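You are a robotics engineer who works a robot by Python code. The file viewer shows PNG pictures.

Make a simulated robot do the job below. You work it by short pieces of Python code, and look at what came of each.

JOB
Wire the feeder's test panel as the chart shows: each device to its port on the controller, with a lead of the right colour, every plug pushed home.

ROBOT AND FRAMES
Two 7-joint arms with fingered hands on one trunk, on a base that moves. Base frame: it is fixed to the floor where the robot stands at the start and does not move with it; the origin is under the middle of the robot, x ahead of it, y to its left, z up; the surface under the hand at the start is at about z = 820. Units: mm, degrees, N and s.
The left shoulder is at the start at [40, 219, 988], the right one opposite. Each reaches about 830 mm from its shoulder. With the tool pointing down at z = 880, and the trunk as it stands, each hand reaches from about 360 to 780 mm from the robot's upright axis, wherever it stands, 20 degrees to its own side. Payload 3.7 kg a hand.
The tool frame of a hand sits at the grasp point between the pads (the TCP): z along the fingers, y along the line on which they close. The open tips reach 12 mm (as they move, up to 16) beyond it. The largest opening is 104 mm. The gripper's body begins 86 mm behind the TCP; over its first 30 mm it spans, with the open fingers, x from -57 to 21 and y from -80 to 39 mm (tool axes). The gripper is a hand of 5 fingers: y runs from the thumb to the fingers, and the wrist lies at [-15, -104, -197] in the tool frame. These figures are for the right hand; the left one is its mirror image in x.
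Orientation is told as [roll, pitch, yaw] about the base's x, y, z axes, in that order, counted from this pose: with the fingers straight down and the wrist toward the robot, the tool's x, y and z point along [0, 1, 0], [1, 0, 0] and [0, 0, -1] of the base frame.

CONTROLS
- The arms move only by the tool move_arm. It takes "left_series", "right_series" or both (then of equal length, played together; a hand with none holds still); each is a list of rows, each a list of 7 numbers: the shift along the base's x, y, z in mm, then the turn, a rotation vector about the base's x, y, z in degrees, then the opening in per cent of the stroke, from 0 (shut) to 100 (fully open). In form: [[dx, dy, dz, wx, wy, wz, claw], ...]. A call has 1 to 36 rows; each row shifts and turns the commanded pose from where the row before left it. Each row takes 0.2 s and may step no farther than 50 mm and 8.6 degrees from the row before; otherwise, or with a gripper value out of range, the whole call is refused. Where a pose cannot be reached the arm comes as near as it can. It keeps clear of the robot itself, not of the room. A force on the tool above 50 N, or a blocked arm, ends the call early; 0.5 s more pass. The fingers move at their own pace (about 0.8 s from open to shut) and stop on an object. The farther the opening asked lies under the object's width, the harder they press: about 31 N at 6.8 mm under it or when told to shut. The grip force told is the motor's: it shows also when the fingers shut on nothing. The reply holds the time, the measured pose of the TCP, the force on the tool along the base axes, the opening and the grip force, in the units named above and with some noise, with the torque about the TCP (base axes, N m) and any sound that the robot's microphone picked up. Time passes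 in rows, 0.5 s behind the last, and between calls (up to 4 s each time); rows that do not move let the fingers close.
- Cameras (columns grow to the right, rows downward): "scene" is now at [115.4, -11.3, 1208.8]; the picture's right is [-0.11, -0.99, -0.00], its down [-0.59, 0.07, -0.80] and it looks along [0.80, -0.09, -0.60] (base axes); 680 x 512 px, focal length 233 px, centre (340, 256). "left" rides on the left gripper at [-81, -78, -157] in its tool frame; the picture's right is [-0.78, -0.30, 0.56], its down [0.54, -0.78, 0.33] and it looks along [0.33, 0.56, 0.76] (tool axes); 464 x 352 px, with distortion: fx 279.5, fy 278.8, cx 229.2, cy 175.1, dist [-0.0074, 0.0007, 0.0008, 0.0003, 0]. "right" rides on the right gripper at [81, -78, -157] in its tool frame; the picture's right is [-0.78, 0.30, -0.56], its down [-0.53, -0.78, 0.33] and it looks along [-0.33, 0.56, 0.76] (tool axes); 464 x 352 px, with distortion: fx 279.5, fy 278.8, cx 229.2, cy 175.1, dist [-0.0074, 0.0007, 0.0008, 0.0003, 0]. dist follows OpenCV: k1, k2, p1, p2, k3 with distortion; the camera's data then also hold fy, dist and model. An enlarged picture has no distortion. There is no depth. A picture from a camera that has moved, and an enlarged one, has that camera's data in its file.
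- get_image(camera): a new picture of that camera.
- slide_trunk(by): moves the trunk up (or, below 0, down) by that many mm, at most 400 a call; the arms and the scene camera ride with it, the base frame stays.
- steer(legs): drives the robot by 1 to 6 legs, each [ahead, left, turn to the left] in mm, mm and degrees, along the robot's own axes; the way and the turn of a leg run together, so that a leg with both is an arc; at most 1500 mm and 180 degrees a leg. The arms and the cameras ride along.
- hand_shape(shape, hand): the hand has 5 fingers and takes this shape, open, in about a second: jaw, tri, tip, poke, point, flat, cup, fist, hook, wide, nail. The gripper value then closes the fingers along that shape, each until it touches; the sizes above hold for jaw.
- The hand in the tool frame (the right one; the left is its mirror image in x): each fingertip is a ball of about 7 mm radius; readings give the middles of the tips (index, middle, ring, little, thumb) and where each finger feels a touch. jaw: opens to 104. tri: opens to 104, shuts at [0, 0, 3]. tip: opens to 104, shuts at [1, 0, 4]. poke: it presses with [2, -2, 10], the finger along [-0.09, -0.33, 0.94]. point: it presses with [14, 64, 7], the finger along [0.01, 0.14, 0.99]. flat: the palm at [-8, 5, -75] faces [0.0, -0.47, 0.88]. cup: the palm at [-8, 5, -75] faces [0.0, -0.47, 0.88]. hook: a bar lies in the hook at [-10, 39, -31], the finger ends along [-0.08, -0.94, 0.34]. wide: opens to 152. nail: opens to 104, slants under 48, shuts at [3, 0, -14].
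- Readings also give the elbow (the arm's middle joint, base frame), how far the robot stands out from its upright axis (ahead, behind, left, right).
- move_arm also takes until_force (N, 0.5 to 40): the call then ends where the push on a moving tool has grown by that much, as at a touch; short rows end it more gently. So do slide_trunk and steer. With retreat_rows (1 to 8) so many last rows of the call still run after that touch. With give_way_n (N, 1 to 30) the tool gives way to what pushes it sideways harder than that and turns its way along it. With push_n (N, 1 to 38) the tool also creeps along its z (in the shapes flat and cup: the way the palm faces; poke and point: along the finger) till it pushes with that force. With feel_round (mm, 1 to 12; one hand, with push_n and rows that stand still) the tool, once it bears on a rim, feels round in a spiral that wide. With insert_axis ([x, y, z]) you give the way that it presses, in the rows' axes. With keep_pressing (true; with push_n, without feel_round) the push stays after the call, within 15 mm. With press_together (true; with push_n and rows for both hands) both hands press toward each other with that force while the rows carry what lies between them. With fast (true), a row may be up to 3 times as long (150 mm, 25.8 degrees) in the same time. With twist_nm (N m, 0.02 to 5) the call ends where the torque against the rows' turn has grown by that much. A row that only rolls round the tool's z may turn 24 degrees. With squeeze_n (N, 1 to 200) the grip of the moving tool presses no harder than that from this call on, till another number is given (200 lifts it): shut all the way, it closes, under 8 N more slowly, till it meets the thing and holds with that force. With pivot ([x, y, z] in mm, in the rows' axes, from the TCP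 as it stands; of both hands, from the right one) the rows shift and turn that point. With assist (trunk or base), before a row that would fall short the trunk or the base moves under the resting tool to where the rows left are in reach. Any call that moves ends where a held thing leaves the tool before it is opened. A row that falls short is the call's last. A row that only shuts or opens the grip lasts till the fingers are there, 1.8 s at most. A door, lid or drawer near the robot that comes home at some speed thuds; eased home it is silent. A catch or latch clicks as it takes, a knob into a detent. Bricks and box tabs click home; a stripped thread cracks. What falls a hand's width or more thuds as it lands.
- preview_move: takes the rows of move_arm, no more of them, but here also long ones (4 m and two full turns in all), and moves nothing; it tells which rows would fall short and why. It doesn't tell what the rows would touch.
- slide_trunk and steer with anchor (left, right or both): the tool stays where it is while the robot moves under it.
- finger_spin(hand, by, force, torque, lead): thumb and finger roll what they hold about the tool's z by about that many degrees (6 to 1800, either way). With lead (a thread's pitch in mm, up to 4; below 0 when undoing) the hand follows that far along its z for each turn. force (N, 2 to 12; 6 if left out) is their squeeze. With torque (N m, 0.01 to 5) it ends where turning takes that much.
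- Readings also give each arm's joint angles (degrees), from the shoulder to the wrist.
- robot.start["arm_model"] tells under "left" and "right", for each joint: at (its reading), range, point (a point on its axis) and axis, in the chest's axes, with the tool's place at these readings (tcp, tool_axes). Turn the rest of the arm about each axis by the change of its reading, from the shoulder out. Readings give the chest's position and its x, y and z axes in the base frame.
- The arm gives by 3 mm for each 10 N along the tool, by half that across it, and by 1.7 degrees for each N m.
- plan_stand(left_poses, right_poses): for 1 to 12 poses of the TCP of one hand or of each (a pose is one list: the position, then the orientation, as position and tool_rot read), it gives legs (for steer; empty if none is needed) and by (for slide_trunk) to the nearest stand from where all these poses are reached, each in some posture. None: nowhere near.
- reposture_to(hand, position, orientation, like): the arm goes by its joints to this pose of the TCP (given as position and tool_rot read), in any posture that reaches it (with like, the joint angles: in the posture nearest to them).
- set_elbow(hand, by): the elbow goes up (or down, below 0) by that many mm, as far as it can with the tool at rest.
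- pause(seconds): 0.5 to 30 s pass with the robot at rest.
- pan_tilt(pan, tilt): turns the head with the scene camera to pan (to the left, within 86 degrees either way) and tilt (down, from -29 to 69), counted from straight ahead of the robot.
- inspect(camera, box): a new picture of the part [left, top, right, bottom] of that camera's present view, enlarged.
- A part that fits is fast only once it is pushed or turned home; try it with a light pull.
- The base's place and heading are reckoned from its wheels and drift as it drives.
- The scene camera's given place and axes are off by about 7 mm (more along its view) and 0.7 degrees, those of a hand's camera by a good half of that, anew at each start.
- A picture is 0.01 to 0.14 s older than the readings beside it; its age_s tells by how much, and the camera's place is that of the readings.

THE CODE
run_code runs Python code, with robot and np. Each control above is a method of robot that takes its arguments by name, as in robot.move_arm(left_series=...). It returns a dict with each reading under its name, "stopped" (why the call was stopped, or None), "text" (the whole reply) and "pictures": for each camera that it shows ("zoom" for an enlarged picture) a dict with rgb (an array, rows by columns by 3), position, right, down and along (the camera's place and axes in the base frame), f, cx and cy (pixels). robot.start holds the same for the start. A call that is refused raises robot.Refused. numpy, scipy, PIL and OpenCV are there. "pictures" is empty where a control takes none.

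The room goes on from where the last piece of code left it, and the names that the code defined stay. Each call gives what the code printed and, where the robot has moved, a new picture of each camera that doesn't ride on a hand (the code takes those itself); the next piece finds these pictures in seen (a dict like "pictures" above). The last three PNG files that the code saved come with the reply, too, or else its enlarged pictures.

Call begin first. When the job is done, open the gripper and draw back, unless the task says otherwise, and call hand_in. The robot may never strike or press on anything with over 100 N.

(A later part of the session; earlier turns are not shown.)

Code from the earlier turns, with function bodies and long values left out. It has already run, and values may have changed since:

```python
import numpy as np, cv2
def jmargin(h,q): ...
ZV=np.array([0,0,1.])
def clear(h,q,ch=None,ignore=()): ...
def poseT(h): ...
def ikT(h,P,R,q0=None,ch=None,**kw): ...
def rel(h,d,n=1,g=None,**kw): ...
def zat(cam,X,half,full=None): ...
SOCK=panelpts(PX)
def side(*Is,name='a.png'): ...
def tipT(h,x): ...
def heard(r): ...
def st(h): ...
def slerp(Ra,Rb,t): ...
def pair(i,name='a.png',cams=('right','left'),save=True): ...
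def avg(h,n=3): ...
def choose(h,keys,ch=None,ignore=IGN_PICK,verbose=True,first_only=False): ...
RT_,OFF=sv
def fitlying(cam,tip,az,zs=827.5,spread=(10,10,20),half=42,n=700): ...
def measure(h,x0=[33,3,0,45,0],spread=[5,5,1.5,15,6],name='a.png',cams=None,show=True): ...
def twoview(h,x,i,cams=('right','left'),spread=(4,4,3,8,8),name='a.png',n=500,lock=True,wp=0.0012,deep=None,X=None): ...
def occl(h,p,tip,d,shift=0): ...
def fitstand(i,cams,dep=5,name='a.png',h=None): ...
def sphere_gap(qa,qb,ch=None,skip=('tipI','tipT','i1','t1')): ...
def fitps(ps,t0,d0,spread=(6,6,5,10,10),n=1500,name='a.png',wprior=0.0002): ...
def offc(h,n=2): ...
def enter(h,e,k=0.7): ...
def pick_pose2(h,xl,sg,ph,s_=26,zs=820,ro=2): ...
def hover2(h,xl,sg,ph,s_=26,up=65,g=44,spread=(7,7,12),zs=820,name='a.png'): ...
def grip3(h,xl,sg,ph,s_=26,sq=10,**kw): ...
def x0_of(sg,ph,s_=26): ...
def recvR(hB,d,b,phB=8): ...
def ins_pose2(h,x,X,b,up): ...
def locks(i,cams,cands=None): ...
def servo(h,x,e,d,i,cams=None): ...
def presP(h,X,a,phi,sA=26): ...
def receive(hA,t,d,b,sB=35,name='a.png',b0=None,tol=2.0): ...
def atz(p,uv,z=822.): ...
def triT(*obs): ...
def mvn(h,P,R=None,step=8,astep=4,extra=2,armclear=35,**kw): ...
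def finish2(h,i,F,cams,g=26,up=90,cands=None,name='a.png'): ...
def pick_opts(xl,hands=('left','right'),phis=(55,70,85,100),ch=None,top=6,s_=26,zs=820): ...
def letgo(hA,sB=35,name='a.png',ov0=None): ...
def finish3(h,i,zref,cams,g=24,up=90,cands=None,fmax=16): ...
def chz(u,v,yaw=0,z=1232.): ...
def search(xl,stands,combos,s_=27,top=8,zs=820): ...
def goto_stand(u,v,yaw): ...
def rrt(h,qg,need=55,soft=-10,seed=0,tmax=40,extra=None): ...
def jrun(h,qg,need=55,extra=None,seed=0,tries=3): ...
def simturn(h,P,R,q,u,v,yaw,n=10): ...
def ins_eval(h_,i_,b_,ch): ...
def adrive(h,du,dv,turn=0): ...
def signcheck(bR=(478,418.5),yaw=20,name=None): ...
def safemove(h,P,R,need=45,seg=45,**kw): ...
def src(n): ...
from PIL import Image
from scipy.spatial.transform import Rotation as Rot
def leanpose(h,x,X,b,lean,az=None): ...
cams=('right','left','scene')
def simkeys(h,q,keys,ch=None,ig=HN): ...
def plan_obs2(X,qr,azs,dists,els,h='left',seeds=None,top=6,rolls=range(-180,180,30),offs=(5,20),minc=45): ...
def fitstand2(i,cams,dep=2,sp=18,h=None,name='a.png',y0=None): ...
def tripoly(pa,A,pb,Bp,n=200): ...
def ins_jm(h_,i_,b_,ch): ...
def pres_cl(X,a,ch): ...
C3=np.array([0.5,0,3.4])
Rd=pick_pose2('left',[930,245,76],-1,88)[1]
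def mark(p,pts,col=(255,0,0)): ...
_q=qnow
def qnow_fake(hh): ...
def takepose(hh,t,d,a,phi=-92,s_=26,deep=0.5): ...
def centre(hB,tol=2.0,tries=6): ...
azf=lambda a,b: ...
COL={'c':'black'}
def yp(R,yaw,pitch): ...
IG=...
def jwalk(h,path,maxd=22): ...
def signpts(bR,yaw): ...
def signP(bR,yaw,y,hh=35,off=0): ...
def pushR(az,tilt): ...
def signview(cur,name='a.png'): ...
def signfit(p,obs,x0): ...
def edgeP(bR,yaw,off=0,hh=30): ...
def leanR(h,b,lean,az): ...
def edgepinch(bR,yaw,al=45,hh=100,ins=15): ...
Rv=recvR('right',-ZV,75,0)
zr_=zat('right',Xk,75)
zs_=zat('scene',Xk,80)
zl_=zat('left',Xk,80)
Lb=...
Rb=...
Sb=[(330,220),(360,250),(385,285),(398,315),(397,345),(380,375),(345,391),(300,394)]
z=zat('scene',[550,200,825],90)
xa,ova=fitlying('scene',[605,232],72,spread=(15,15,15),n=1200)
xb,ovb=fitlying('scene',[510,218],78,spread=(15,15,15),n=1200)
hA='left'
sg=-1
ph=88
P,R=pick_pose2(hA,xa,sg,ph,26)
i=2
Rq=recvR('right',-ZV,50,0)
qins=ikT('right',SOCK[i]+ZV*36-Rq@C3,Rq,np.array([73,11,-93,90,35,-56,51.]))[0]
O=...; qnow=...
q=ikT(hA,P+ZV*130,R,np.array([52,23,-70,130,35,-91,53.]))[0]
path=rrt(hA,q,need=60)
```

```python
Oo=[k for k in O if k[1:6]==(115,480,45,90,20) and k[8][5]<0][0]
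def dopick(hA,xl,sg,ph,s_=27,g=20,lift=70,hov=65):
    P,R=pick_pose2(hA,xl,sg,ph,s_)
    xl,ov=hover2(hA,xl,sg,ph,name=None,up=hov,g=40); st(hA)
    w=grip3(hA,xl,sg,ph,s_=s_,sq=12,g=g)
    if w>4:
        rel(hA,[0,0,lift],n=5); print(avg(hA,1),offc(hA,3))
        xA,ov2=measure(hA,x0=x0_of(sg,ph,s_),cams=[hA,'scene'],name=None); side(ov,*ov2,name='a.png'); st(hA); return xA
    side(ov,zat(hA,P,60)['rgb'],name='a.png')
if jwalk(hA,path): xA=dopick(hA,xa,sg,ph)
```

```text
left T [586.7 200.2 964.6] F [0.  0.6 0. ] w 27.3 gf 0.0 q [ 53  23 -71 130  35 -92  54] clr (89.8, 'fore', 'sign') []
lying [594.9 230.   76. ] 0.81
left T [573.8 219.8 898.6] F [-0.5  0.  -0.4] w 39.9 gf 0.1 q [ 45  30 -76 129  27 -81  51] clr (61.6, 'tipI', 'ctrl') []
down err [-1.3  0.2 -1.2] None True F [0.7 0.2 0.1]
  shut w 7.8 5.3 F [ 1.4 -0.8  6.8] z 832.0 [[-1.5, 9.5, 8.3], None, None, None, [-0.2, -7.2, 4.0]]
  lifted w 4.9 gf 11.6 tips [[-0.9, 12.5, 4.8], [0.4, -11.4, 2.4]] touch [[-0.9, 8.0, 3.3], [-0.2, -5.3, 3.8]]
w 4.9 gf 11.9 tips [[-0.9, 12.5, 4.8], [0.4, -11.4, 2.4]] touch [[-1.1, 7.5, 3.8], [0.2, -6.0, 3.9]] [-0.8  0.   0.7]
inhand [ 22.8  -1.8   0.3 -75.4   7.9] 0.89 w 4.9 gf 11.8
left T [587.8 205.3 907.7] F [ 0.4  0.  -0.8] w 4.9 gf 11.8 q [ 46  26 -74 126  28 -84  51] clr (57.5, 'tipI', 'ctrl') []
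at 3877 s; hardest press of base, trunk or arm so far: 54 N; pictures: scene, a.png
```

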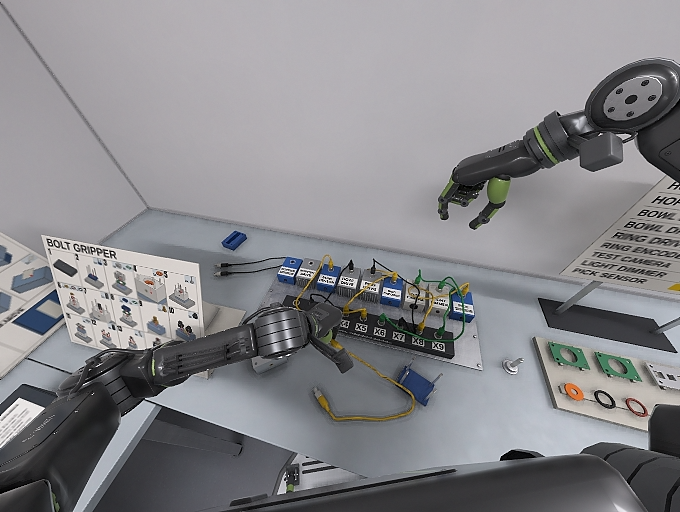

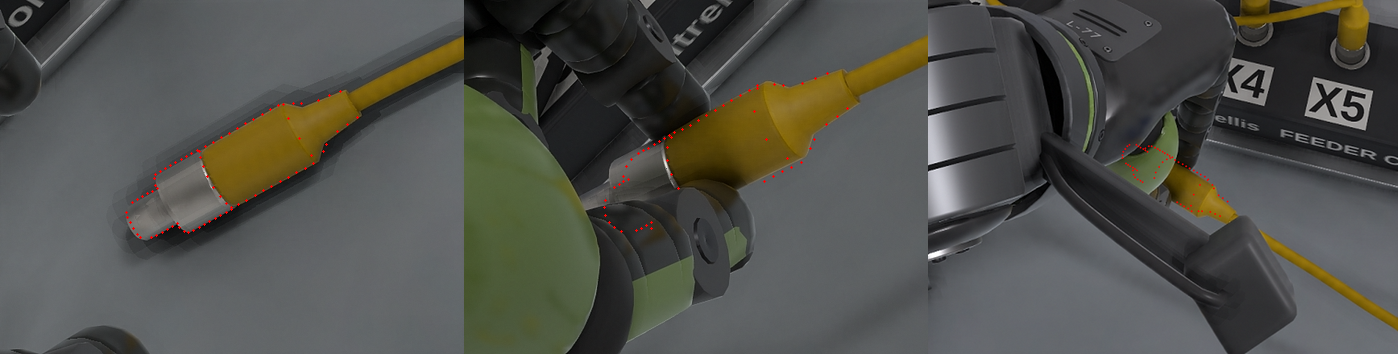

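```python
xA=np.array([23,-3,2,-90,1.]); P,R=poseT(hA); Pp,Rp=presP(hA,(720,225,1070),-65,-90)
mvn(hA,P+[0,0,70],R,step=14,extra=0); Pc=poseT(hA)[0]
for f,dz in ((0.35,45),(0.7,25),(1,0)):
    mvn(hA,Pc+(Pp-Pc)*f+ZV*dz,slerp(R,Rp,f),step=12,astep=5,extra=1 if f<1 else 3,armclear=45); st(hA)
xA,ov2=measure(hA,x0=xA,spread=[3,3,1.5,12,6],cams=[hA,'scene'],name=None); t,d=tipT(hA,xA); print(t,d,offc(hA))
z=zat('scene',[[500,200,830],[720,225,1140]],45); side(*ov2,z['rgb'],name='a.png')
```

```text
left T [ 634.1  212.1 1063.5] F [ 0.1  0.5 -0.1] w 5.8 gf 12.0 q [ 47  29 -48 129  50 -75  61] clr (106.7, 'fore', 'sign') []
left T [ 678.9  222.2 1085.4] F [-0.2  0.4 -0.2] w 5.9 gf 11.9 q [ 30  28 -35 123  50 -50  67] clr (91.9, 'fore', 'sign') []
left T [ 718.5  227.8 1097.2] F [-0.4  0.7  0.1] w 7.0 gf 12.4 q [ 18  17 -30 116  47 -33  73] clr (80.9, 'fore', 'sign') []
inhand [ 24.   -6.3   2.5 -95.1   3. ] 1.25 w 7.0 gf 12.4
[ 723.5  225.6 1072.8] [ 0.   0.1 -1. ] [0.5 0.  0.1]
at 3887 s; hardest press of base, trunk or arm so far: 54 N; pictures: scene, a.png
```

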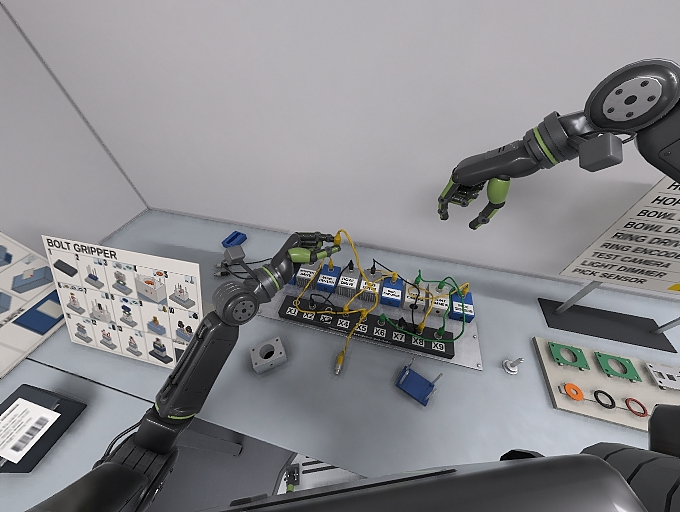

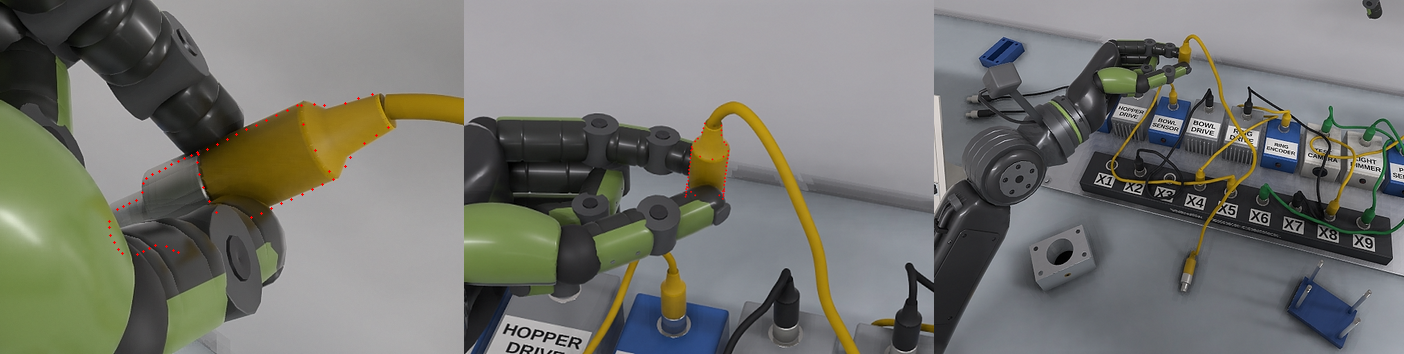

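```python
b=128; h='right'
t,d=tipT(hA,xA); Rr=recvR(h,d,b); Pr=t-d*38-Rr@[0,0,3.4]
print(simkeys(h,qnow(h),[poseT(h),(Pr+ZV*140,Rr),(Pr,Rr)],ig=()))
rel(h,[0,0,0],g=28,squeeze_n=18)
mvn(h,Pr+ZV*140,Rr,step=25,astep=7,armclear=50); mvn(h,Pr+ZV*95,Rr,step=20); st(h)
ps=[zat(h,t-d*40,50),zat('scene',t-d*45,55)]
for p in ps: occl(hA,p,t,d)
tA,dA,ov=fitps(ps,t,d,spread=(4,4,3,6,6),name='a.png',wprior=0.0006)
```

```text
[([105, 34, -75, 82, 126, -80, -53], np.float64(0.0), 35, (130.0, 'fore', 'chart')), ([92, 39, -80, 94, 118, -67, -57], np.float64(0.0), 37, (141.1, 'fore', 'chart'))]
right T [ 722.1  222.  1207.3] F [-0.4  0.1 -0.2] w 29.2 gf 0.1 q [100  36 -76  89 123 -75 -52] clr (152.7, 'fore', 'chart') []
plug [ 719.7  224.4 1075.8] [  -3.    8. -100.] sc 0.71
at 3893 s; hardest press of base, trunk or arm so far: 54 N; pictures: scene, a.png
```

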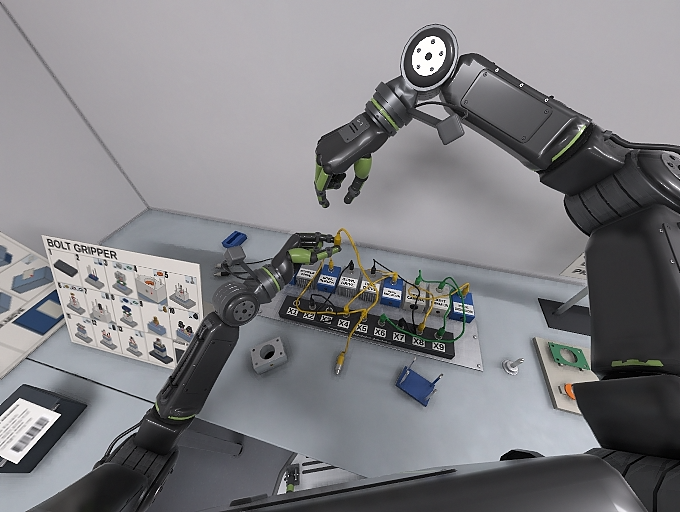

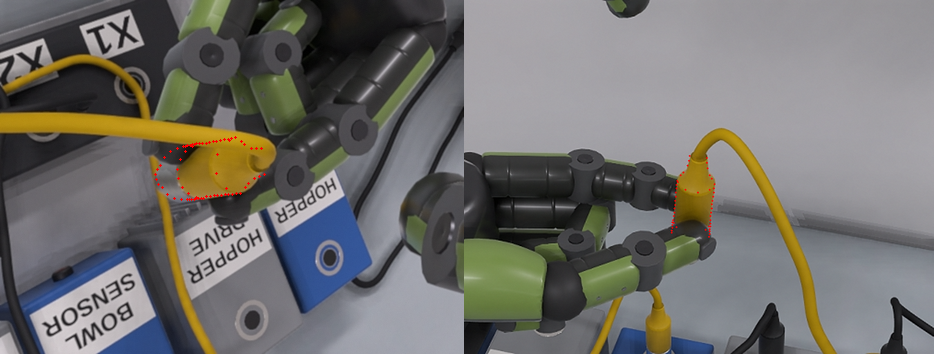

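```python
def centre(hB,tol=2.0,tries=7):
    R=poseT(hB)[1]; sg_=1 if hB=='right' else -1
    for k in range(tries):
        r=rel(hB,[0,0,0],g=0,n=5,squeeze_n=4); oc=offc(hB,3); print('  try',k,'off',oc,'w',r[hB+'_grip_width'])
        if oc is None: return False
        if -2.6<oc[0]*sg_<1.2:
            r=rel(hB,[0,0,0],g=0,n=3,squeeze_n=10); oc=offc(hB,5); print('   held',oc,avg(hB,1))
            if oc is None: return False
            if -2.0<oc[0]*sg_<0.6 and r[hB+'_grip_width']>4.5: return True
        rel(hB,[0,0,0],g=24); rel(hB,R[:,0]*np.clip((oc[0]+0.7*sg_)*0.4,-2.5,2.5),n=1); rel(hB,[0,0,0],n=2)
    return False
x=receive(hA,tA,dA,b,sB=35); print(x)
if x is not None: rel(h,[0,0,0],g=0,n=1,squeeze_n=5); print(offc(h,2)); st(hA)
```

```text
axis shift [-1.2  1.9  0.2] sA 21.6
plug [ 722.6  225.3 1076.2] [   1.    9. -100.] sc 0.51
  corr [0.9 0.3 0. ] kin [ 1.2  1.9 -0.2] cam [-0.7 -1.  -0.2]
  try 0 off [2.8 0.  1.4] w 10.6
  try 1 off [-2.   0.   1.2] w 7.4
   held [-0.1  0.   0.1] w 7.5 gf 10.2 tips [[0.6, 11.4, 4.3], [0.5, -13.2, 3.0]] touch [[1.9, 7.0, 4.0], [-1.1, -7.5, 3.1]]
  alone w 7.4 gf 9.4 tips [[2.1, 11.0, 4.7], [0.3, -13.1, 3.4]] touch [[1.8, 6.6, 4.1], [0.0, -8.3, 3.3]]
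inhand [39.1 -0.2 -1.5  3.1 -0.8] 1.19 w 7.4 gf 9.4
[39.1 -0.2 -1.5  3.1 -0.8]
[-2.3  0.   0.3]
left T [ 699.6  269.3 1088.9] F [-0.2  0.7  0.1] w 22.8 gf 0.0 q [ 16  26 -28 117  58 -28  69] clr (53.6, 'fore', 'sign') []
at 3919 s; hardest press of base, trunk or arm so far: 54 N; pictures: scene, a.png
```

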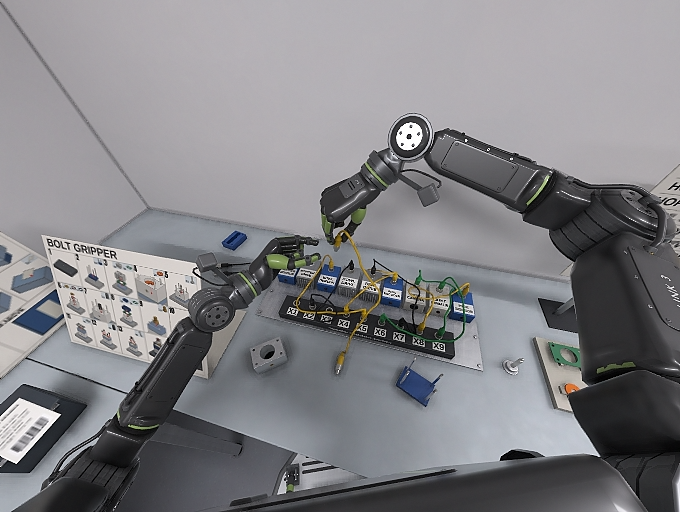

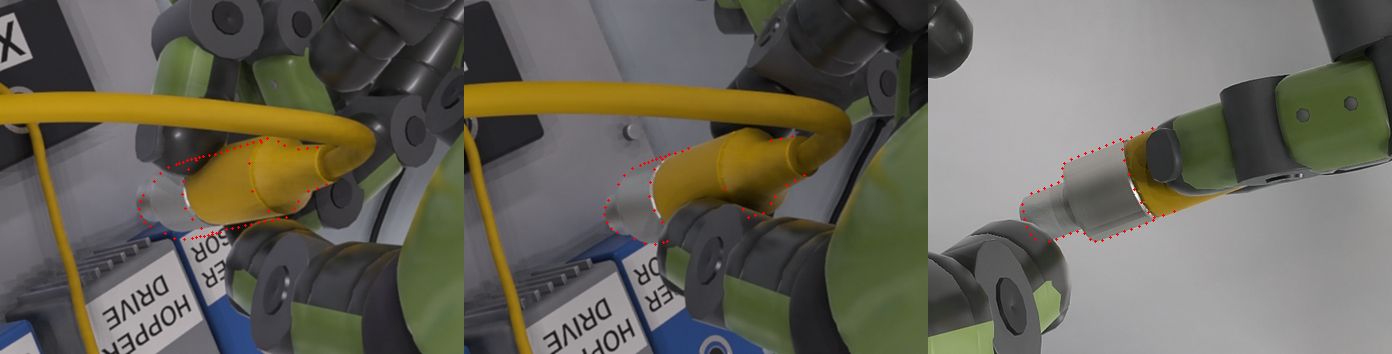

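```python
def leftaway(minc=45):
    Pc,Rc=poseT('left'); bestK=None
    for dv,f in ((1.0,0.25),(0.6,0.25),(0.6,0.35),(0.4,0.3),(0.3,0.2),(1.0,0.15)):
        K=[(Pc+[-12,45*dv,45],slerp(Rc,Rd,f)),(Pc+[-25,85*dv,125],slerp(Rc,Rd,2*f)),(Pc+[-40,60+70*dv,185],slerp(Rc,Rd,min(2.4*f,0.7)))]
        o=simkeys('left',qnow('left'),[(Pc,Rc)]+K,ig=()); cl=min(k[3][0] for k in o); jm=min(k[2] for k in o); gp=min(sphere_gap(np.array(k[0],float),qnow('right'))[0] for k in o)
        sc=min(cl,70)+min(jm,15)+min(gp,45)-100*(max(k[1] for k in o)>1)
        if bestK is None or sc>bestK[0]: bestK=(sc,K,cl,jm,gp,dv,f)
    print('away',bestK[2:])
    if bestK[2]<minc or bestK[4]<15: raise RuntimeError('no good way')
    for P_,R_ in bestK[1]: mvn('left',P_,R_,step=26,astep=8,extra=0,armclear=minc)
    st('left')
leftaway(); jrun('left',Oo[8],need=55)
SHIFT={}; locks(i,('left','scene'),cands=[0,9,10])
Pi,Ri=ins_pose2(h,x,SOCK[i],52,16)
mvn(h,Pi+[35,0,130],slerp(poseT(h)[1],Ri,0.6),step=22,astep=6,extra=0); mvn(h,Pi+[24,0,70],Ri,step=16,astep=6,extra=0); mvn(h,Pi+[16,0,8],Ri,step=12,extra=0); mvn(h,Pi,Ri,step=6); st(h)
locks(i,(h,),cands=[0])
x,e,d,ov=twoview(h,x,i,cams,spread=(4,4,3,10,10)); print(offc(h),avg(h,1))
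```

```text
away (49.7, 26, 46, 0.6, 0.35)
left T [ 660.5  372.  1273.3] F [ 0.3  0.2 -0.5] w 22.8 gf 0.1 q [ 81  38 -36 101  88 -90  41] clr (185.2, 'fore', 'sign') []
  path [[74, 45, -54, 88, 122, -88, -104]]
left T [ 655.3  410.1 1127.8] F [-0.3  0.2  0. ] w 22.8 gf 0.1 q [  71   44  -49   89  119  -91 -102] clr (77.3, 't1', 'sign') []
  lock left 0.5 [-0.2 -1.1  0.9]
  lock scene 0.48 [0.  0.1 0. ]
right T [693.  245.6 911.3] F [-0.9 -0.3  0.6] w 8.2 gf 5.6 q [  78   31 -101  113   36  -62   67] clr (18.8, 'tipI', 'plug1') []
  lock right 0.44 [-0.8 -0.  -0.5]
[('right', 0.45, [-0.8, -0.0, -0.5]), ('left', 0.46, [1.0, -1.8, 1.9]), ('scene', 0.37, [0.1, 0.0, 0.0])] 
  tip-sock [ 2.4 -0.6 17. ] tilt [ 3.4 -1.8] sc 0.41 x [38.2  2.3 -1.8 -0.6 -0.2]
[-1.4  0.   0.9] w 8.2 gf 5.1 tips [[1.2, 12.0, 3.8], [-0.4, -12.9, 2.3]] touch [[0.3, 7.0, 4.3], [-1.0, -7.7, 3.4]]
at 3938 s; hardest press of base, trunk or arm so far: 54 N; pictures: scene, a.png
```

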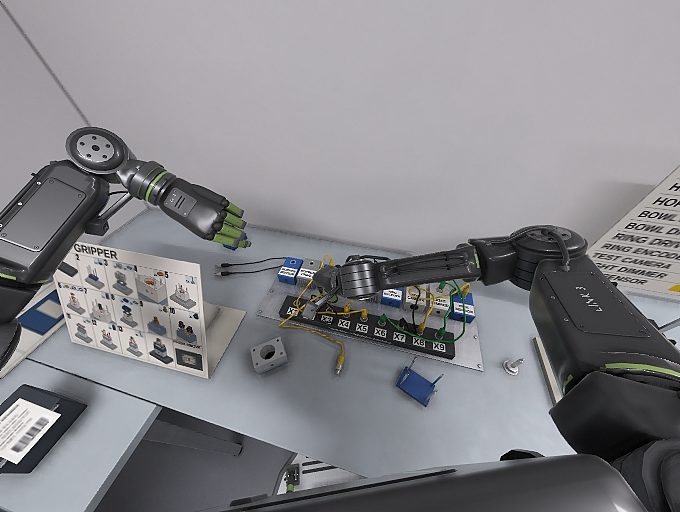

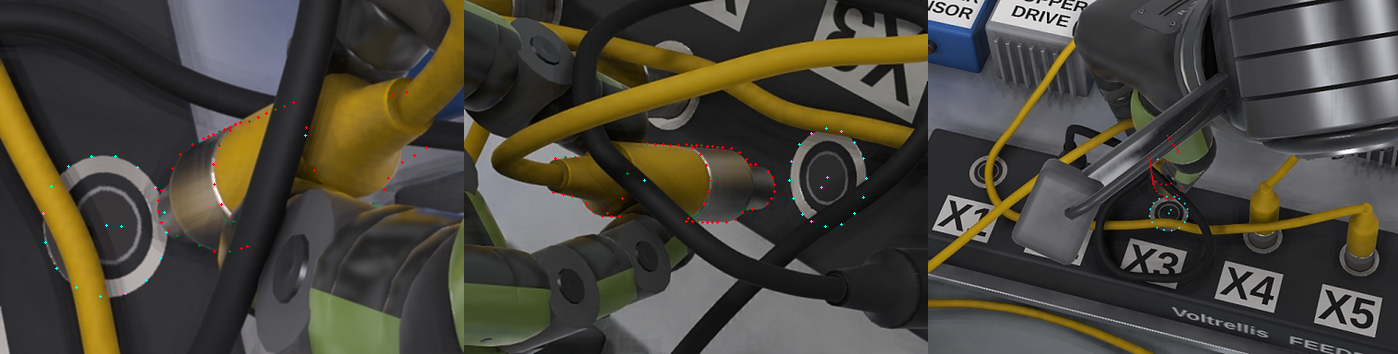

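```python
x,e,d=servo(h,x,e,d,i,cams)
if np.linalg.norm(e[:2])<1.6:
    zref,dep=enter(h,e); y,(t,d)=fitstand(i,cams,dep=2,h=h,name='b.png'); print(offc(h,2),avg(h,1))
```

```text
[('right', 0.22, [-0.5, -1.1, -0.3]), ('left', 0.22, [1.1, -1.6, 1.8]), ('scene', 0.12, [0.1, 0.0, 0.0])] 
  tip-sock [ 0.6 -1.5  1.8] tilt [ 0.9 -0.7] sc 0.53 x [38.6  1.4 -0.4 -0.5 -0.2]
[('right', 0.2, [-0.7, -0.4, -0.4]), ('left', 0.2, [1.1, -1.7, 1.8]), ('scene', 0.09, [0.1, 0.0, 0.0])] 
  tip-sock [-0.1  0.6  3.4] tilt [ 1.4 -2.6] sc 0.52 x [37.7 -0.6  0.1 -2.5 -1.6]
  enter depth 1.2 [] w 8.4 [-0.1  0.4  0.7]
standing [ 0.3 -0.2  2.3  2.8 -3.2] 0.46
[-1.1  0.   2.3] w 8.4 gf 4.7 tips [[1.2, 12.0, 3.8], [-0.4, -12.9, 2.3]] touch [[1.4, 7.0, 3.9], [-1.6, -7.0, 2.6]]
at 3944 s; hardest press of base, trunk or arm so far: 54 N; pictures: scene, a.png, b.png
```

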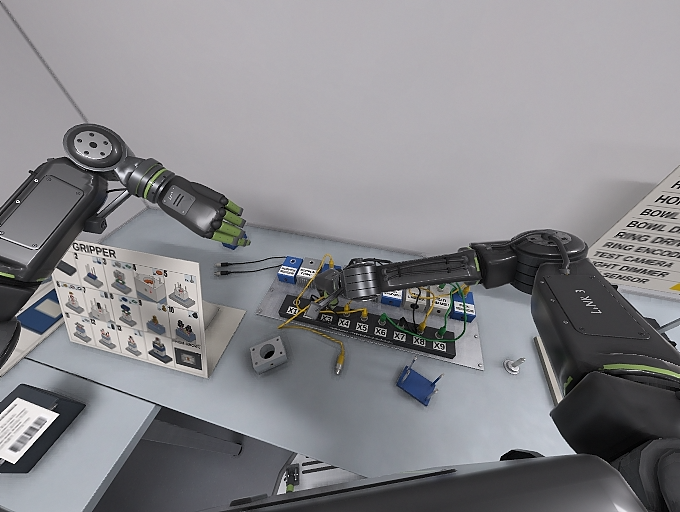

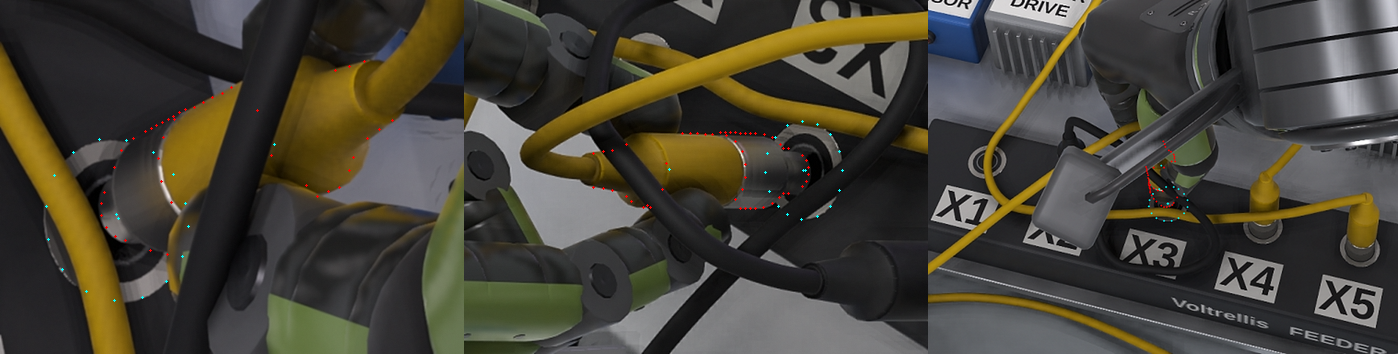

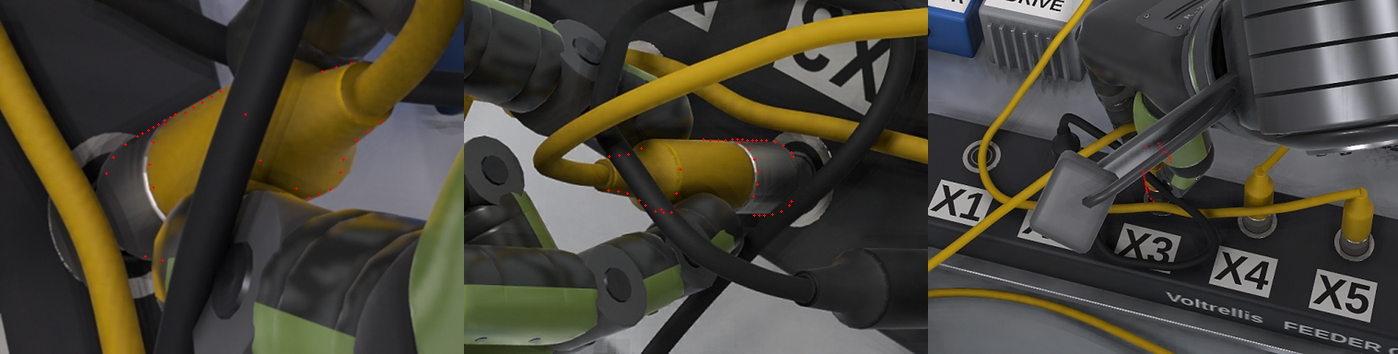

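```python
def drivehome(h,dz=15,sq=16,fmax=22):
    rel(h,[0,0,0],g=0,n=2,squeeze_n=sq); z0=poseT(h)[0][2]
    r=rel(h,[0,0,-dz],n=4); F=RT_.T@np.array(r[h+'_wrist_force']); snap=any('snap' in s_ for s_ in heard(r)); print('  stroke %.1f'%(z0-poseT(h)[0][2]),F,heard(r),'w',r[h+'_grip_width'])
    for k in range(3):
        if snap or F[2]>fmax or r[h+'_grip_width']<3 or F[2]<6: break
        lat=np.clip(F[:2]*0.8,-2.5,2.5)*(np.abs(F[:2])>0.9)
        r=rel(h,[lat[0],lat[1],-2.5],n=1); F=RT_.T@np.array(r[h+'_wrist_force']); snap=any('snap' in s_ for s_ in heard(r)); print('  more %.1f'%(z0-poseT(h)[0][2]),F,heard(r),'w',r[h+'_grip_width'])
    return snap
rel(h,[1.0,-1.2,0],n=1); snap=drivehome(h); pair(i,name='b.png',cams=cams); print(avg(h,1))
```

```text
stroke 7.1 [-1.9 -1.9 14.3] [] w 6.0
  more 10.2 [-0.7  0.8 12.6] ['heard: snap'] w 5.5
w 5.5 gf 16.0 tips [[1.7, 9.6, 3.7], [-5.9, -11.0, 1.8]] touch [[1.6, 6.9, 3.8], [-3.3, -6.8, 3.4]]
at 3948 s; hardest press of base, trunk or arm so far: 54 N; pictures: scene, b.png
```

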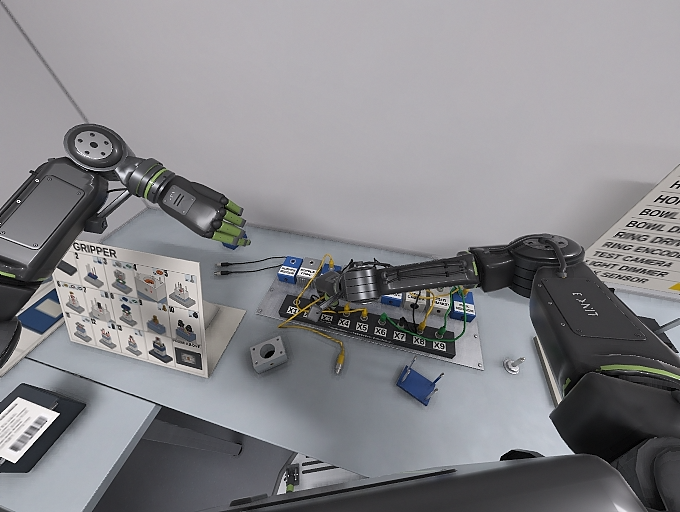

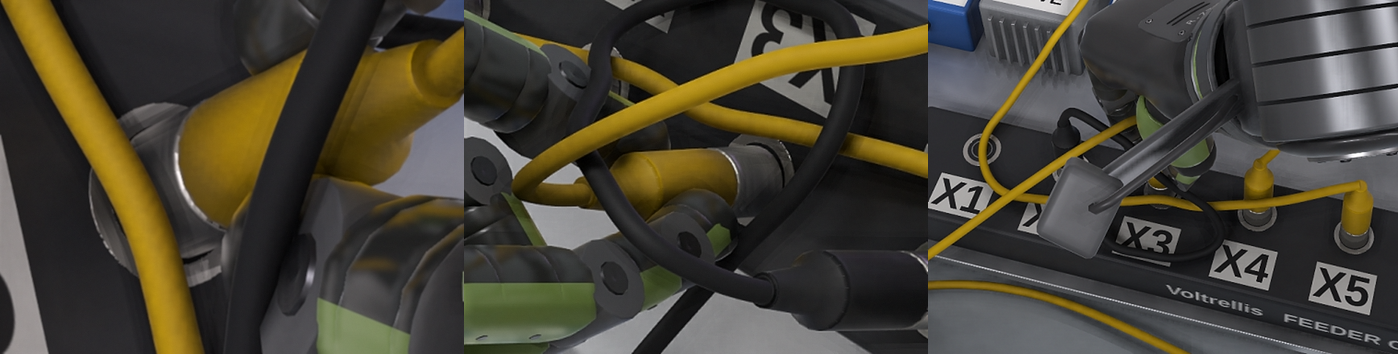

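```python
y=finish3(h,i,zref,cams,cands=[0,9],fmax=14); print(y)
P,R=poseT(h); mvn(h,P+[50,-130,150],R,step=25)
Image.fromarray(zat('scene',[SOCK[0],SOCK[4],SOCK[9],[540,190,825]],45)['rgb']).save('c.png')
```

```text
seat 12.1 [-0.2  0.5 15.1] [] 6.0
  sounds [] [] []
  lock right on 0 0.41 [-1.3 -1.  -1. ]
  lock left on 0 0.37 [ 1.5 -1.1  1.2]
  lock scene on 0 0.46 [ 0.1 -0.1  0. ]
standing [ 0.6  0.2  9.9 -0.1 -0.7] 0.64
[ 0.6  0.2  9.9 -0.1 -0.7]
at 3956 s; hardest press of base, trunk or arm so far: 54 N; pictures: scene, a.png, b.png, c.png
```

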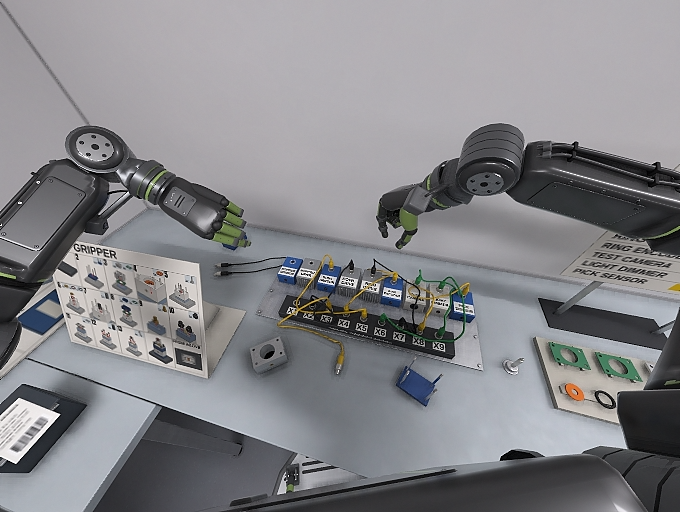

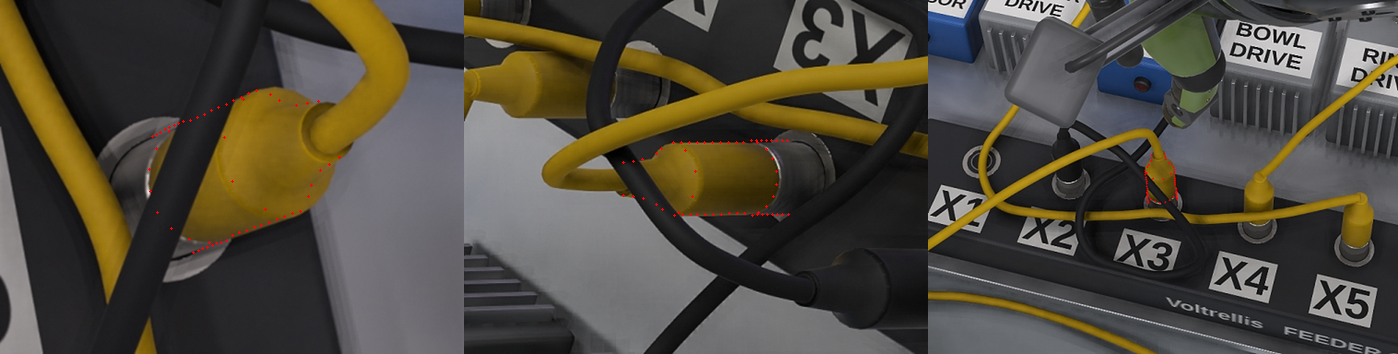

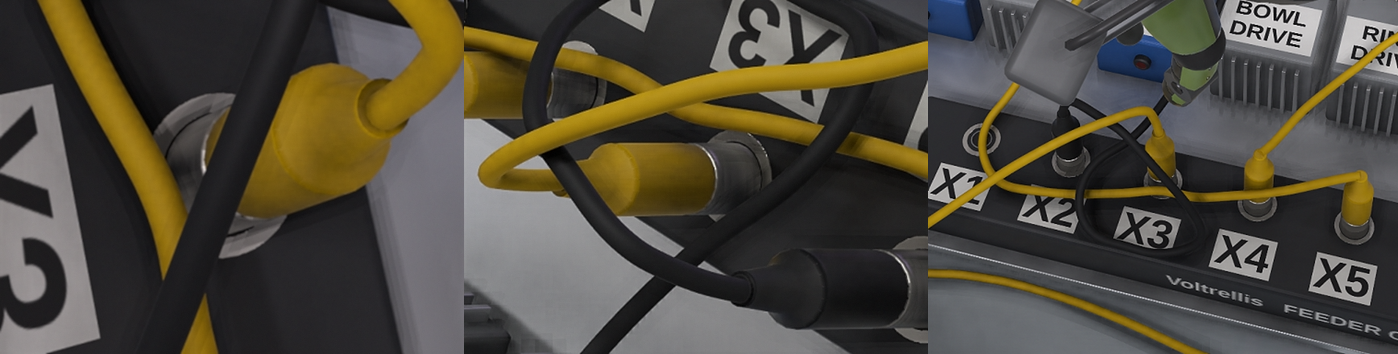

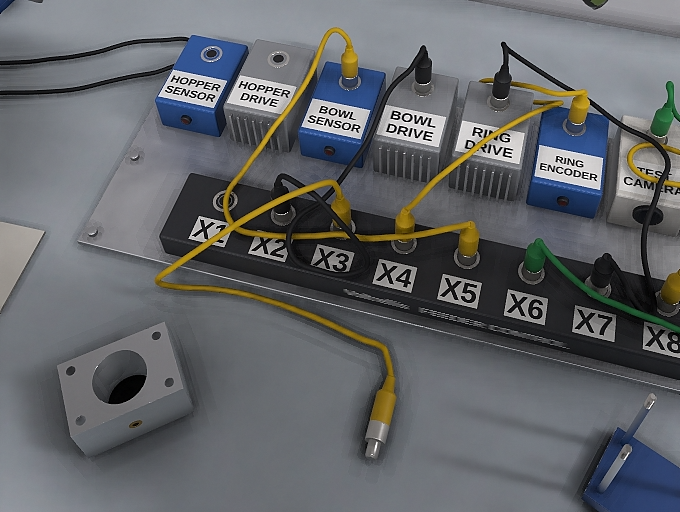

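```python
xl,ov=fitlying('scene',[540,178],178,spread=(15,15,15),n=1200); side(ov,name='a.png')
o=pick_opts(xl,hands=('left','right'),phis=(70,88),top=8)
P,R=pick_pose2('left',xl,-1,88,27)
for X,a in [((720,250,1075),-65)]:
    Pp,Rp=presP(hA,X,a,-92); R90=Rot.from_euler('z',-80,degrees=True).as_matrix()@R
    keys=[(P+ZV*130,R),(P,R),(P+ZV*100,R),(P+[25,40,130],R90),((P+Pp)/2+ZV*70,slerp(R90,Rp,0.4)),(Pp,Rp),(Pp-Rp[:,2]*45,Rp)]
    q=choose(hA,keys,verbose=True)
    if q is not None:
        for o_ in simkeys(hA,q,keys): print('    ',o_)
```

```text
lying [543.  177.6 180.5] 0.96
105 ('left', 1, 88) [ 45  21 -73  99  74 -70 -44] 44 (30.1, 'c3', 'ctrl')
101 ('right', -1, 88) [  78    1 -116   93   91  -97 -151] 18 (47.5, 'i2', 'table')
101 ('right', 1, 88) [ 45  43 -81 121  46 -52  11] 23 (30.4, 'c3', 'ctrl')
98 ('right', -1, 70) [  78   -7 -122   96   84 -100 -132] 15 (46.3, 'i2', 'table')
95 ('right', 1, 70) [ 47  43 -79 109  77 -48  -5] 35 (12.5, 'c3', 'ctrl')
87 ('left', -1, 70) [ -11  -19  -51  101  -62 -102  108] 4 (46.3, 'i2', 'table')
85 ('left', 1, 70) [ 50  14 -75  82  90 -78 -46] 37 (12.2, 'c3', 'ctrl')
82 ('left', -1, 88) [  79  -14 -120   93 -105   99    1] 9 (47.5, 'i2', 'table')
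choose 30 [  93  -10 -105  103  -92  109    2] -> [  35   46  -53  115 -160    7  -54] jm,j6,cl,dj (1, 7, 35, 22)
choose 28 [ 115  -19 -120  103  -74   84   -1] -> [  35   46  -53  115 -160    7  -54] jm,j6,cl,dj (1, 7, 35, 26)
     ([79, -14, -120, 92, -104, 99, 1], np.float64(0.0), 7, (66.5, 'fore', 'post0'))
     ([90, -11, -109, 102, -95, 107, 2], np.float64(0.0), 8, (89.6, 'fore', 'post0'))
     ([106, 12, -120, 129, -131, 71, -61], np.float64(0.0), 9, (138.3, 'fore', 'sign'))
     ([98, 36, -111, 131, -149, 48, -51], np.float64(0.0), 13, (145.5, 'fore', 'sign'))
     ([35, 38, -53, 114, -163, 13, -56], np.float64(0.0), 1, (52.4, 'fore', 'sign'))
     ([35, 46, -53, 115, -160, 7, -54], np.float64(0.0), 3, (34.7, 'fore', 'sign'))
at 3956 s; hardest press of base, trunk or arm so far: 54 N; pictures: a.png
```

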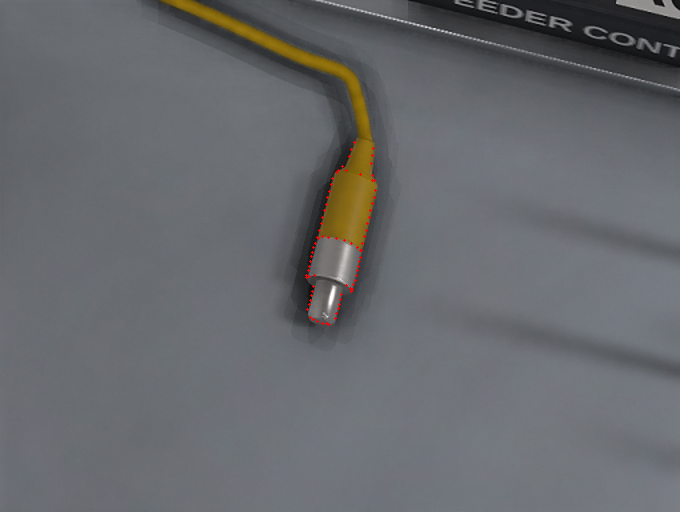

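```python
P,R=pick_pose2('right',xl,1,88,29)
for tgt in ([565,205,85],[565,190,100]):
    P2,R2=pick_pose2('right',tgt,1,88,29)
    keys=[(P+ZV*130,R),(P,R),(P+ZV*30,R),(P2+ZV*30,R2),(P2,R2),(P2+ZV*100,R2)]
    q=choose('right',keys,verbose=True)
    if q is not None:
        for o_ in simkeys('right',q,keys,ig=IG): print('    ',o_)
        print(sphere_gap(qnow('left'),q))
```

```text
choose 67 [ 113   34 -132  133   54  -27   50] -> [  79   13 -105  132   50 -114  147] jm,j6,cl,dj (1, 27, 70, 18)
choose 64 [ 119   28 -139  133   45  -20   64] -> [  79   13 -105  132   50 -114  147] jm,j6,cl,dj (1, 20, 70, 15)
     ([85, 34, -129, 121, 30, -29, 54], np.float64(0.0), 12, (27.8, 'c3', 'ctrl'))
     ([91, 34, -130, 124, 34, -29, 54], np.float64(0.0), 17, (38.0, 'c3', 'ctrl'))
     ([62, 16, -106, 125, 30, -114, 137], np.float64(0.0), 1, (49.5, 'c3', 'ctrl'))
     ([60, 16, -109, 122, 27, -110, 138], np.float64(0.0), 3, (40.1, 'i2', 'ctrl'))
     ([78, 13, -105, 132, 49, -114, 146], np.float64(0.0), 1, (49.5, 'i1', 'ctrl'))
(195, 'i1', 'palm')
choose 66 [ 119   28 -139  133   45  -20   64] -> [  69   24  -99  139   34 -112  122] jm,j6,cl,dj (3, 20, 70, 15)
choose 64 [ 123   24 -144  133   33  -17   78] -> [  76   22 -105  139   38 -108  128] jm,j6,cl,dj (3, 17, 70, 14)
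     ([90, 30, -135, 121, 24, -26, 64], np.float64(0.0), 9, (27.8, 'c3', 'ctrl'))
     ([96, 30, -136, 124, 28, -26, 64], np.float64(0.0), 11, (38.0, 'c3', 'ctrl'))
     ([65, 24, -109, 131, 23, -104, 124], np.float64(0.0), 10, (45.4, 'i1', 'ctrl'))
     ([62, 24, -112, 127, 19, -100, 125], np.float64(0.0), 13, (34.6, 'i2', 'ctrl'))
     ([71, 23, -100, 139, 35, -111, 123], np.float64(0.0), 4, (43.2, 'i1', 'ctrl'))
(195, 'i1', 'palm')
at 3956 s; hardest press of base, trunk or arm so far: 54 N; pictures: none, as the robot has not moved
```

```python
Pl,Rl_=poseT('left'); mvn('left',Pl+[0,0,90],Rl_,step=25,armclear=50)
tgt=[572,195,103]; P2,R2=pick_pose2('right',tgt,1,88,29)
keys=[(P+ZV*130,R),(P,R),(P+ZV*15,R),(P2+ZV*15,R2),(P2,R2),(P2+ZV*50,R2)]
q=choose('right',keys,verbose=True); rel('right',[0,0,0],g=26,squeeze_n=18)
if jwalk('right',rrt('right',q,need=55)):
    xl,ov=hover2('right',xl,1,88,s_=29,name=None,up=65,g=40)
    w=grip3('right',xl,1,88,s_=29,sq=12,g=20)
    if w>4:
        rel('right',[0,0,6],n=1)
        mvn('right',P2+ZV*15,R2,step=8,astep=5,extra=1,ignore=IG); st('right')
        r=rel('right',[0,0,-20],n=7,until_force=2.5); rel('right',[0,0,0],g=22); rel('right',[0,0,55],n=4); st('right')
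        Pc,Rc=poseT('right'); mvn('right',Pc+[60,-70,130],slerp(Rc,R,0.7),step=20,astep=7); mvn('right',[760,20,1150],R,step=30,astep=7); st('right')
    z=zat('scene',[590,230,825],120); side(ov,z['rgb'],name='a.png')
```

```text
choose 72 [ 113   34 -132  133   54  -27   50] -> [  60   27 -100  133   22 -105  113] jm,j6,cl,dj (10, 27, 64, 13)
choose 71 [ 119   28 -139  133   45  -20   64] -> [  65   26 -105  133   25 -103  118] jm,j6,cl,dj (8, 20, 70, 13)
right T [573.4 178.2 962.5] F [-0.2  0.4 -0.3] w 27.2 gf 0.0 q [ 111   35 -129  134   55  -29   48] clr (115.0, 'c3', 'plug3') []
lying [546.  179.1 180.4] 0.9
down err [ 1.5 -0.5 -1.3] [[3.0, 19.3, 11.5], None, None, None, None] True F [-0.6 -0.6  2.4]
  shut w 11.7 10.9 F [-1.7  1.3  6.4] z 832.6 [[1.5, 9.6, 7.1], None, None, None, [1.6, -6.9, 2.9]]
  lifted w 10.7 gf 12.2 tips [[0.6, 11.7, 3.7], [1.3, -11.9, 1.8]] touch [[0.2, 6.8, 3.6], [0.4, -6.6, 2.2]]
right T [578.8 165.6 851. ] F [-1.1 -0.1 -0.1] w 10.6 gf 11.5 q [  56   27 -101  130   17 -102  112] clr (20.2, 'tipI', 'table') []
right T [579.6 165.6 849.8] F [ 0.6  0.5 -0.4] w 21.5 gf 0.0 q [  56   27 -101  130   16 -102  112] clr (19.9, 'tipI', 'table') []
right T [ 760.5   21.1 1149.7] F [ 0.2  0.  -0.4] w 21.4 gf 0.0 q [103  68 -85 103 119 -77 -31] clr (121.6, 'fore', 'chart') []
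at 3987 s; hardest press of base, trunk or arm so far: 54 N; pictures: scene, a.png
```

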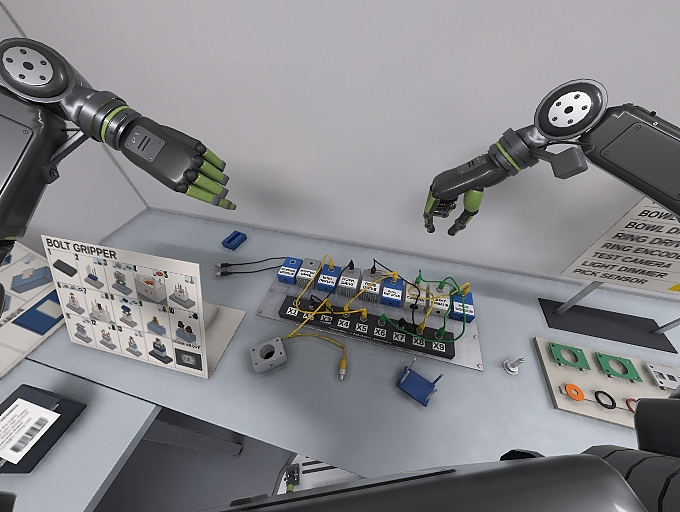

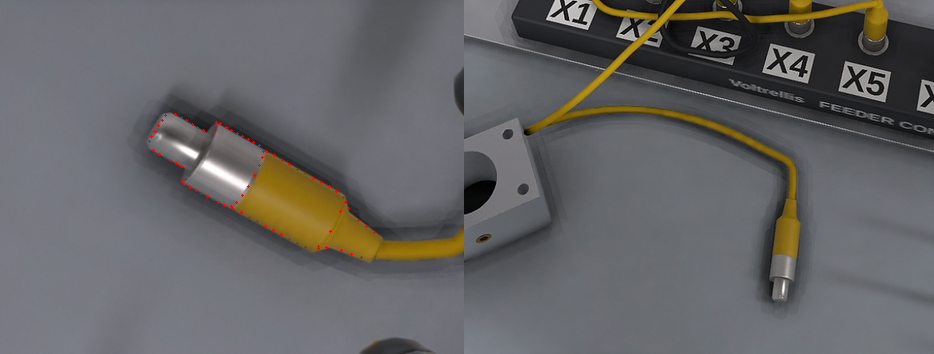

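```python
tp=atz(z,((779-464)*680/470,300*512/354),827.5); xl,ov=fitlying('scene',tp,183,spread=(10,10,15),n=1200); side(ov,name='a.png')
P,R=pick_pose2('left',xl,1,88,27); print(P)
for X,a in [((740,250,1075),45),((740,250,1075),20),((720,250,1075),0),((740,280,1075),60)]:
    Pp,Rp=presP(hA,X,a,88)
    keys=[(P+ZV*130,R),(P,R),(P+ZV*100,R),((P+Pp)/2+ZV*70,slerp(R,Rp,0.4)),(Pp,Rp),(Pp-Rp[:,2]*45,Rp)]
    q=choose(hA,keys,verbose=False); print(X,a,None if q is None else np.round(q))
    if q is not None:
        o=simkeys(hA,q,keys); print('    ',[(k[0],k[2],k[3]) for k in o[3:]]); qp=np.array(o[3][0],float); qp=ikT(hA,Pp,Rp,qp)[0]
        g_=[]
        for b_ in (0,20,40,60,80,100,120):
            Rr=recvR('right',-ZV,b_); qr,e=ikT('right',np.array(X)+ZV*35-Rr@C3,Rr,np.array([92,39,-90,100,90,-60,20.])); g_.append((b_,round(e),round(jmargin('right',qr)),sphere_gap(qp,qr)))
        print('    ',g_)
```

```text
lying [534.2 163.7 187.4] 0.95
[561.6 167.2 833.7]
(740, 250, 1075) 45 [ 42.  13. -52. 115.  69. -94. -25.]
     [([56, 12, -82, 118, -28, -85, -13], 17, (61.8, 'fore', 'sign')), ([54, 7, -85, 121, -31, -93, -16], 22, (59.5, 'fore', 'sign'))]
     [(0, 0, 14, (22, 'c3', 'c4')), (20, 0, 25, (19, 'c4', 't2')), (40, 0, 37, (10, 'c3', 't2')), (60, 0, 37, (0, 'c3', 't2')), (80, 0, 40, (-2, 'c3', 't2')), (100, 0, 47, (6, 'c3', 't2')), (120, 0, 45, (16, 'c2', 't1'))]
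(740, 250, 1075) 20 [ 42.  13. -52. 115.  69. -94. -25.]
     [([35, 23, -57, 125, -8, -45, -42], 14, (79.8, 'fore', 'sign')), ([30, 23, -58, 133, -12, -51, -43], 11, (103.2, 'fore', 'table'))]
     [(0, 0, 14, (16, 'c4', 't2')), (20, 0, 25, (7, 'c3', 't2')), (40, 0, 37, (-1, 'c3', 't2')), (60, 0, 37, (-1, 'c3', 't2')), (80, 0, 40, (9, 'c3', 't2')), (100, 0, 47, (19, 'c2', 't1')), (120, 0, 45, (28, 'c1', 't1'))]
(720, 250, 1075) 0 [ 42.  13. -52. 115.  69. -94. -25.]
     [([32, 32, -47, 124, 42, -27, -81], 14, (90.7, 'fore', 'sign')), ([25, 36, -43, 133, 38, -29, -79], 11, (108.5, 'fore', 'sign'))]
     [(0, 0, 13, (7, 'c3', 't2')), (20, 0, 23, (-1, 'c3', 't2')), (40, 0, 34, (-1, 'c3', 't2')), (60, 0, 33, (9, 'c3', 't2')), (80, 0, 36, (19, 'c2', 't1')), (100, 0, 43, (28, 'c1', 't1')), (120, 0, 47, (23, 'c4', 'i2'))]
(740, 280, 1075) 60 [ 42.  13. -52. 115.  69. -94. -25.]
     [([64, 7, -89, 110, -25, -102, -5], 13, (57.9, 'fore', 'sign')), ([63, 1, -91, 111, -27, -108, -7], 7, (58.4, 'fore', 'sign'))]
     [(0, 0, 15, (17, 'c3', 'c3')), (20, 0, 26, (23, 'c3', 'c4')), (40, 0, 38, (16, 'c4', 't2')), (60, 0, 42, (7, 'c3', 't2')), (80, 0, 45, (-1, 'c3', 't2')), (100, 0, 52, (-1, 'c3', 't2')), (120, 0, 46, (9, 'c3', 't2'))]
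at 3987 s; hardest press of base, trunk or arm so far: 54 N; pictures: a.png
```

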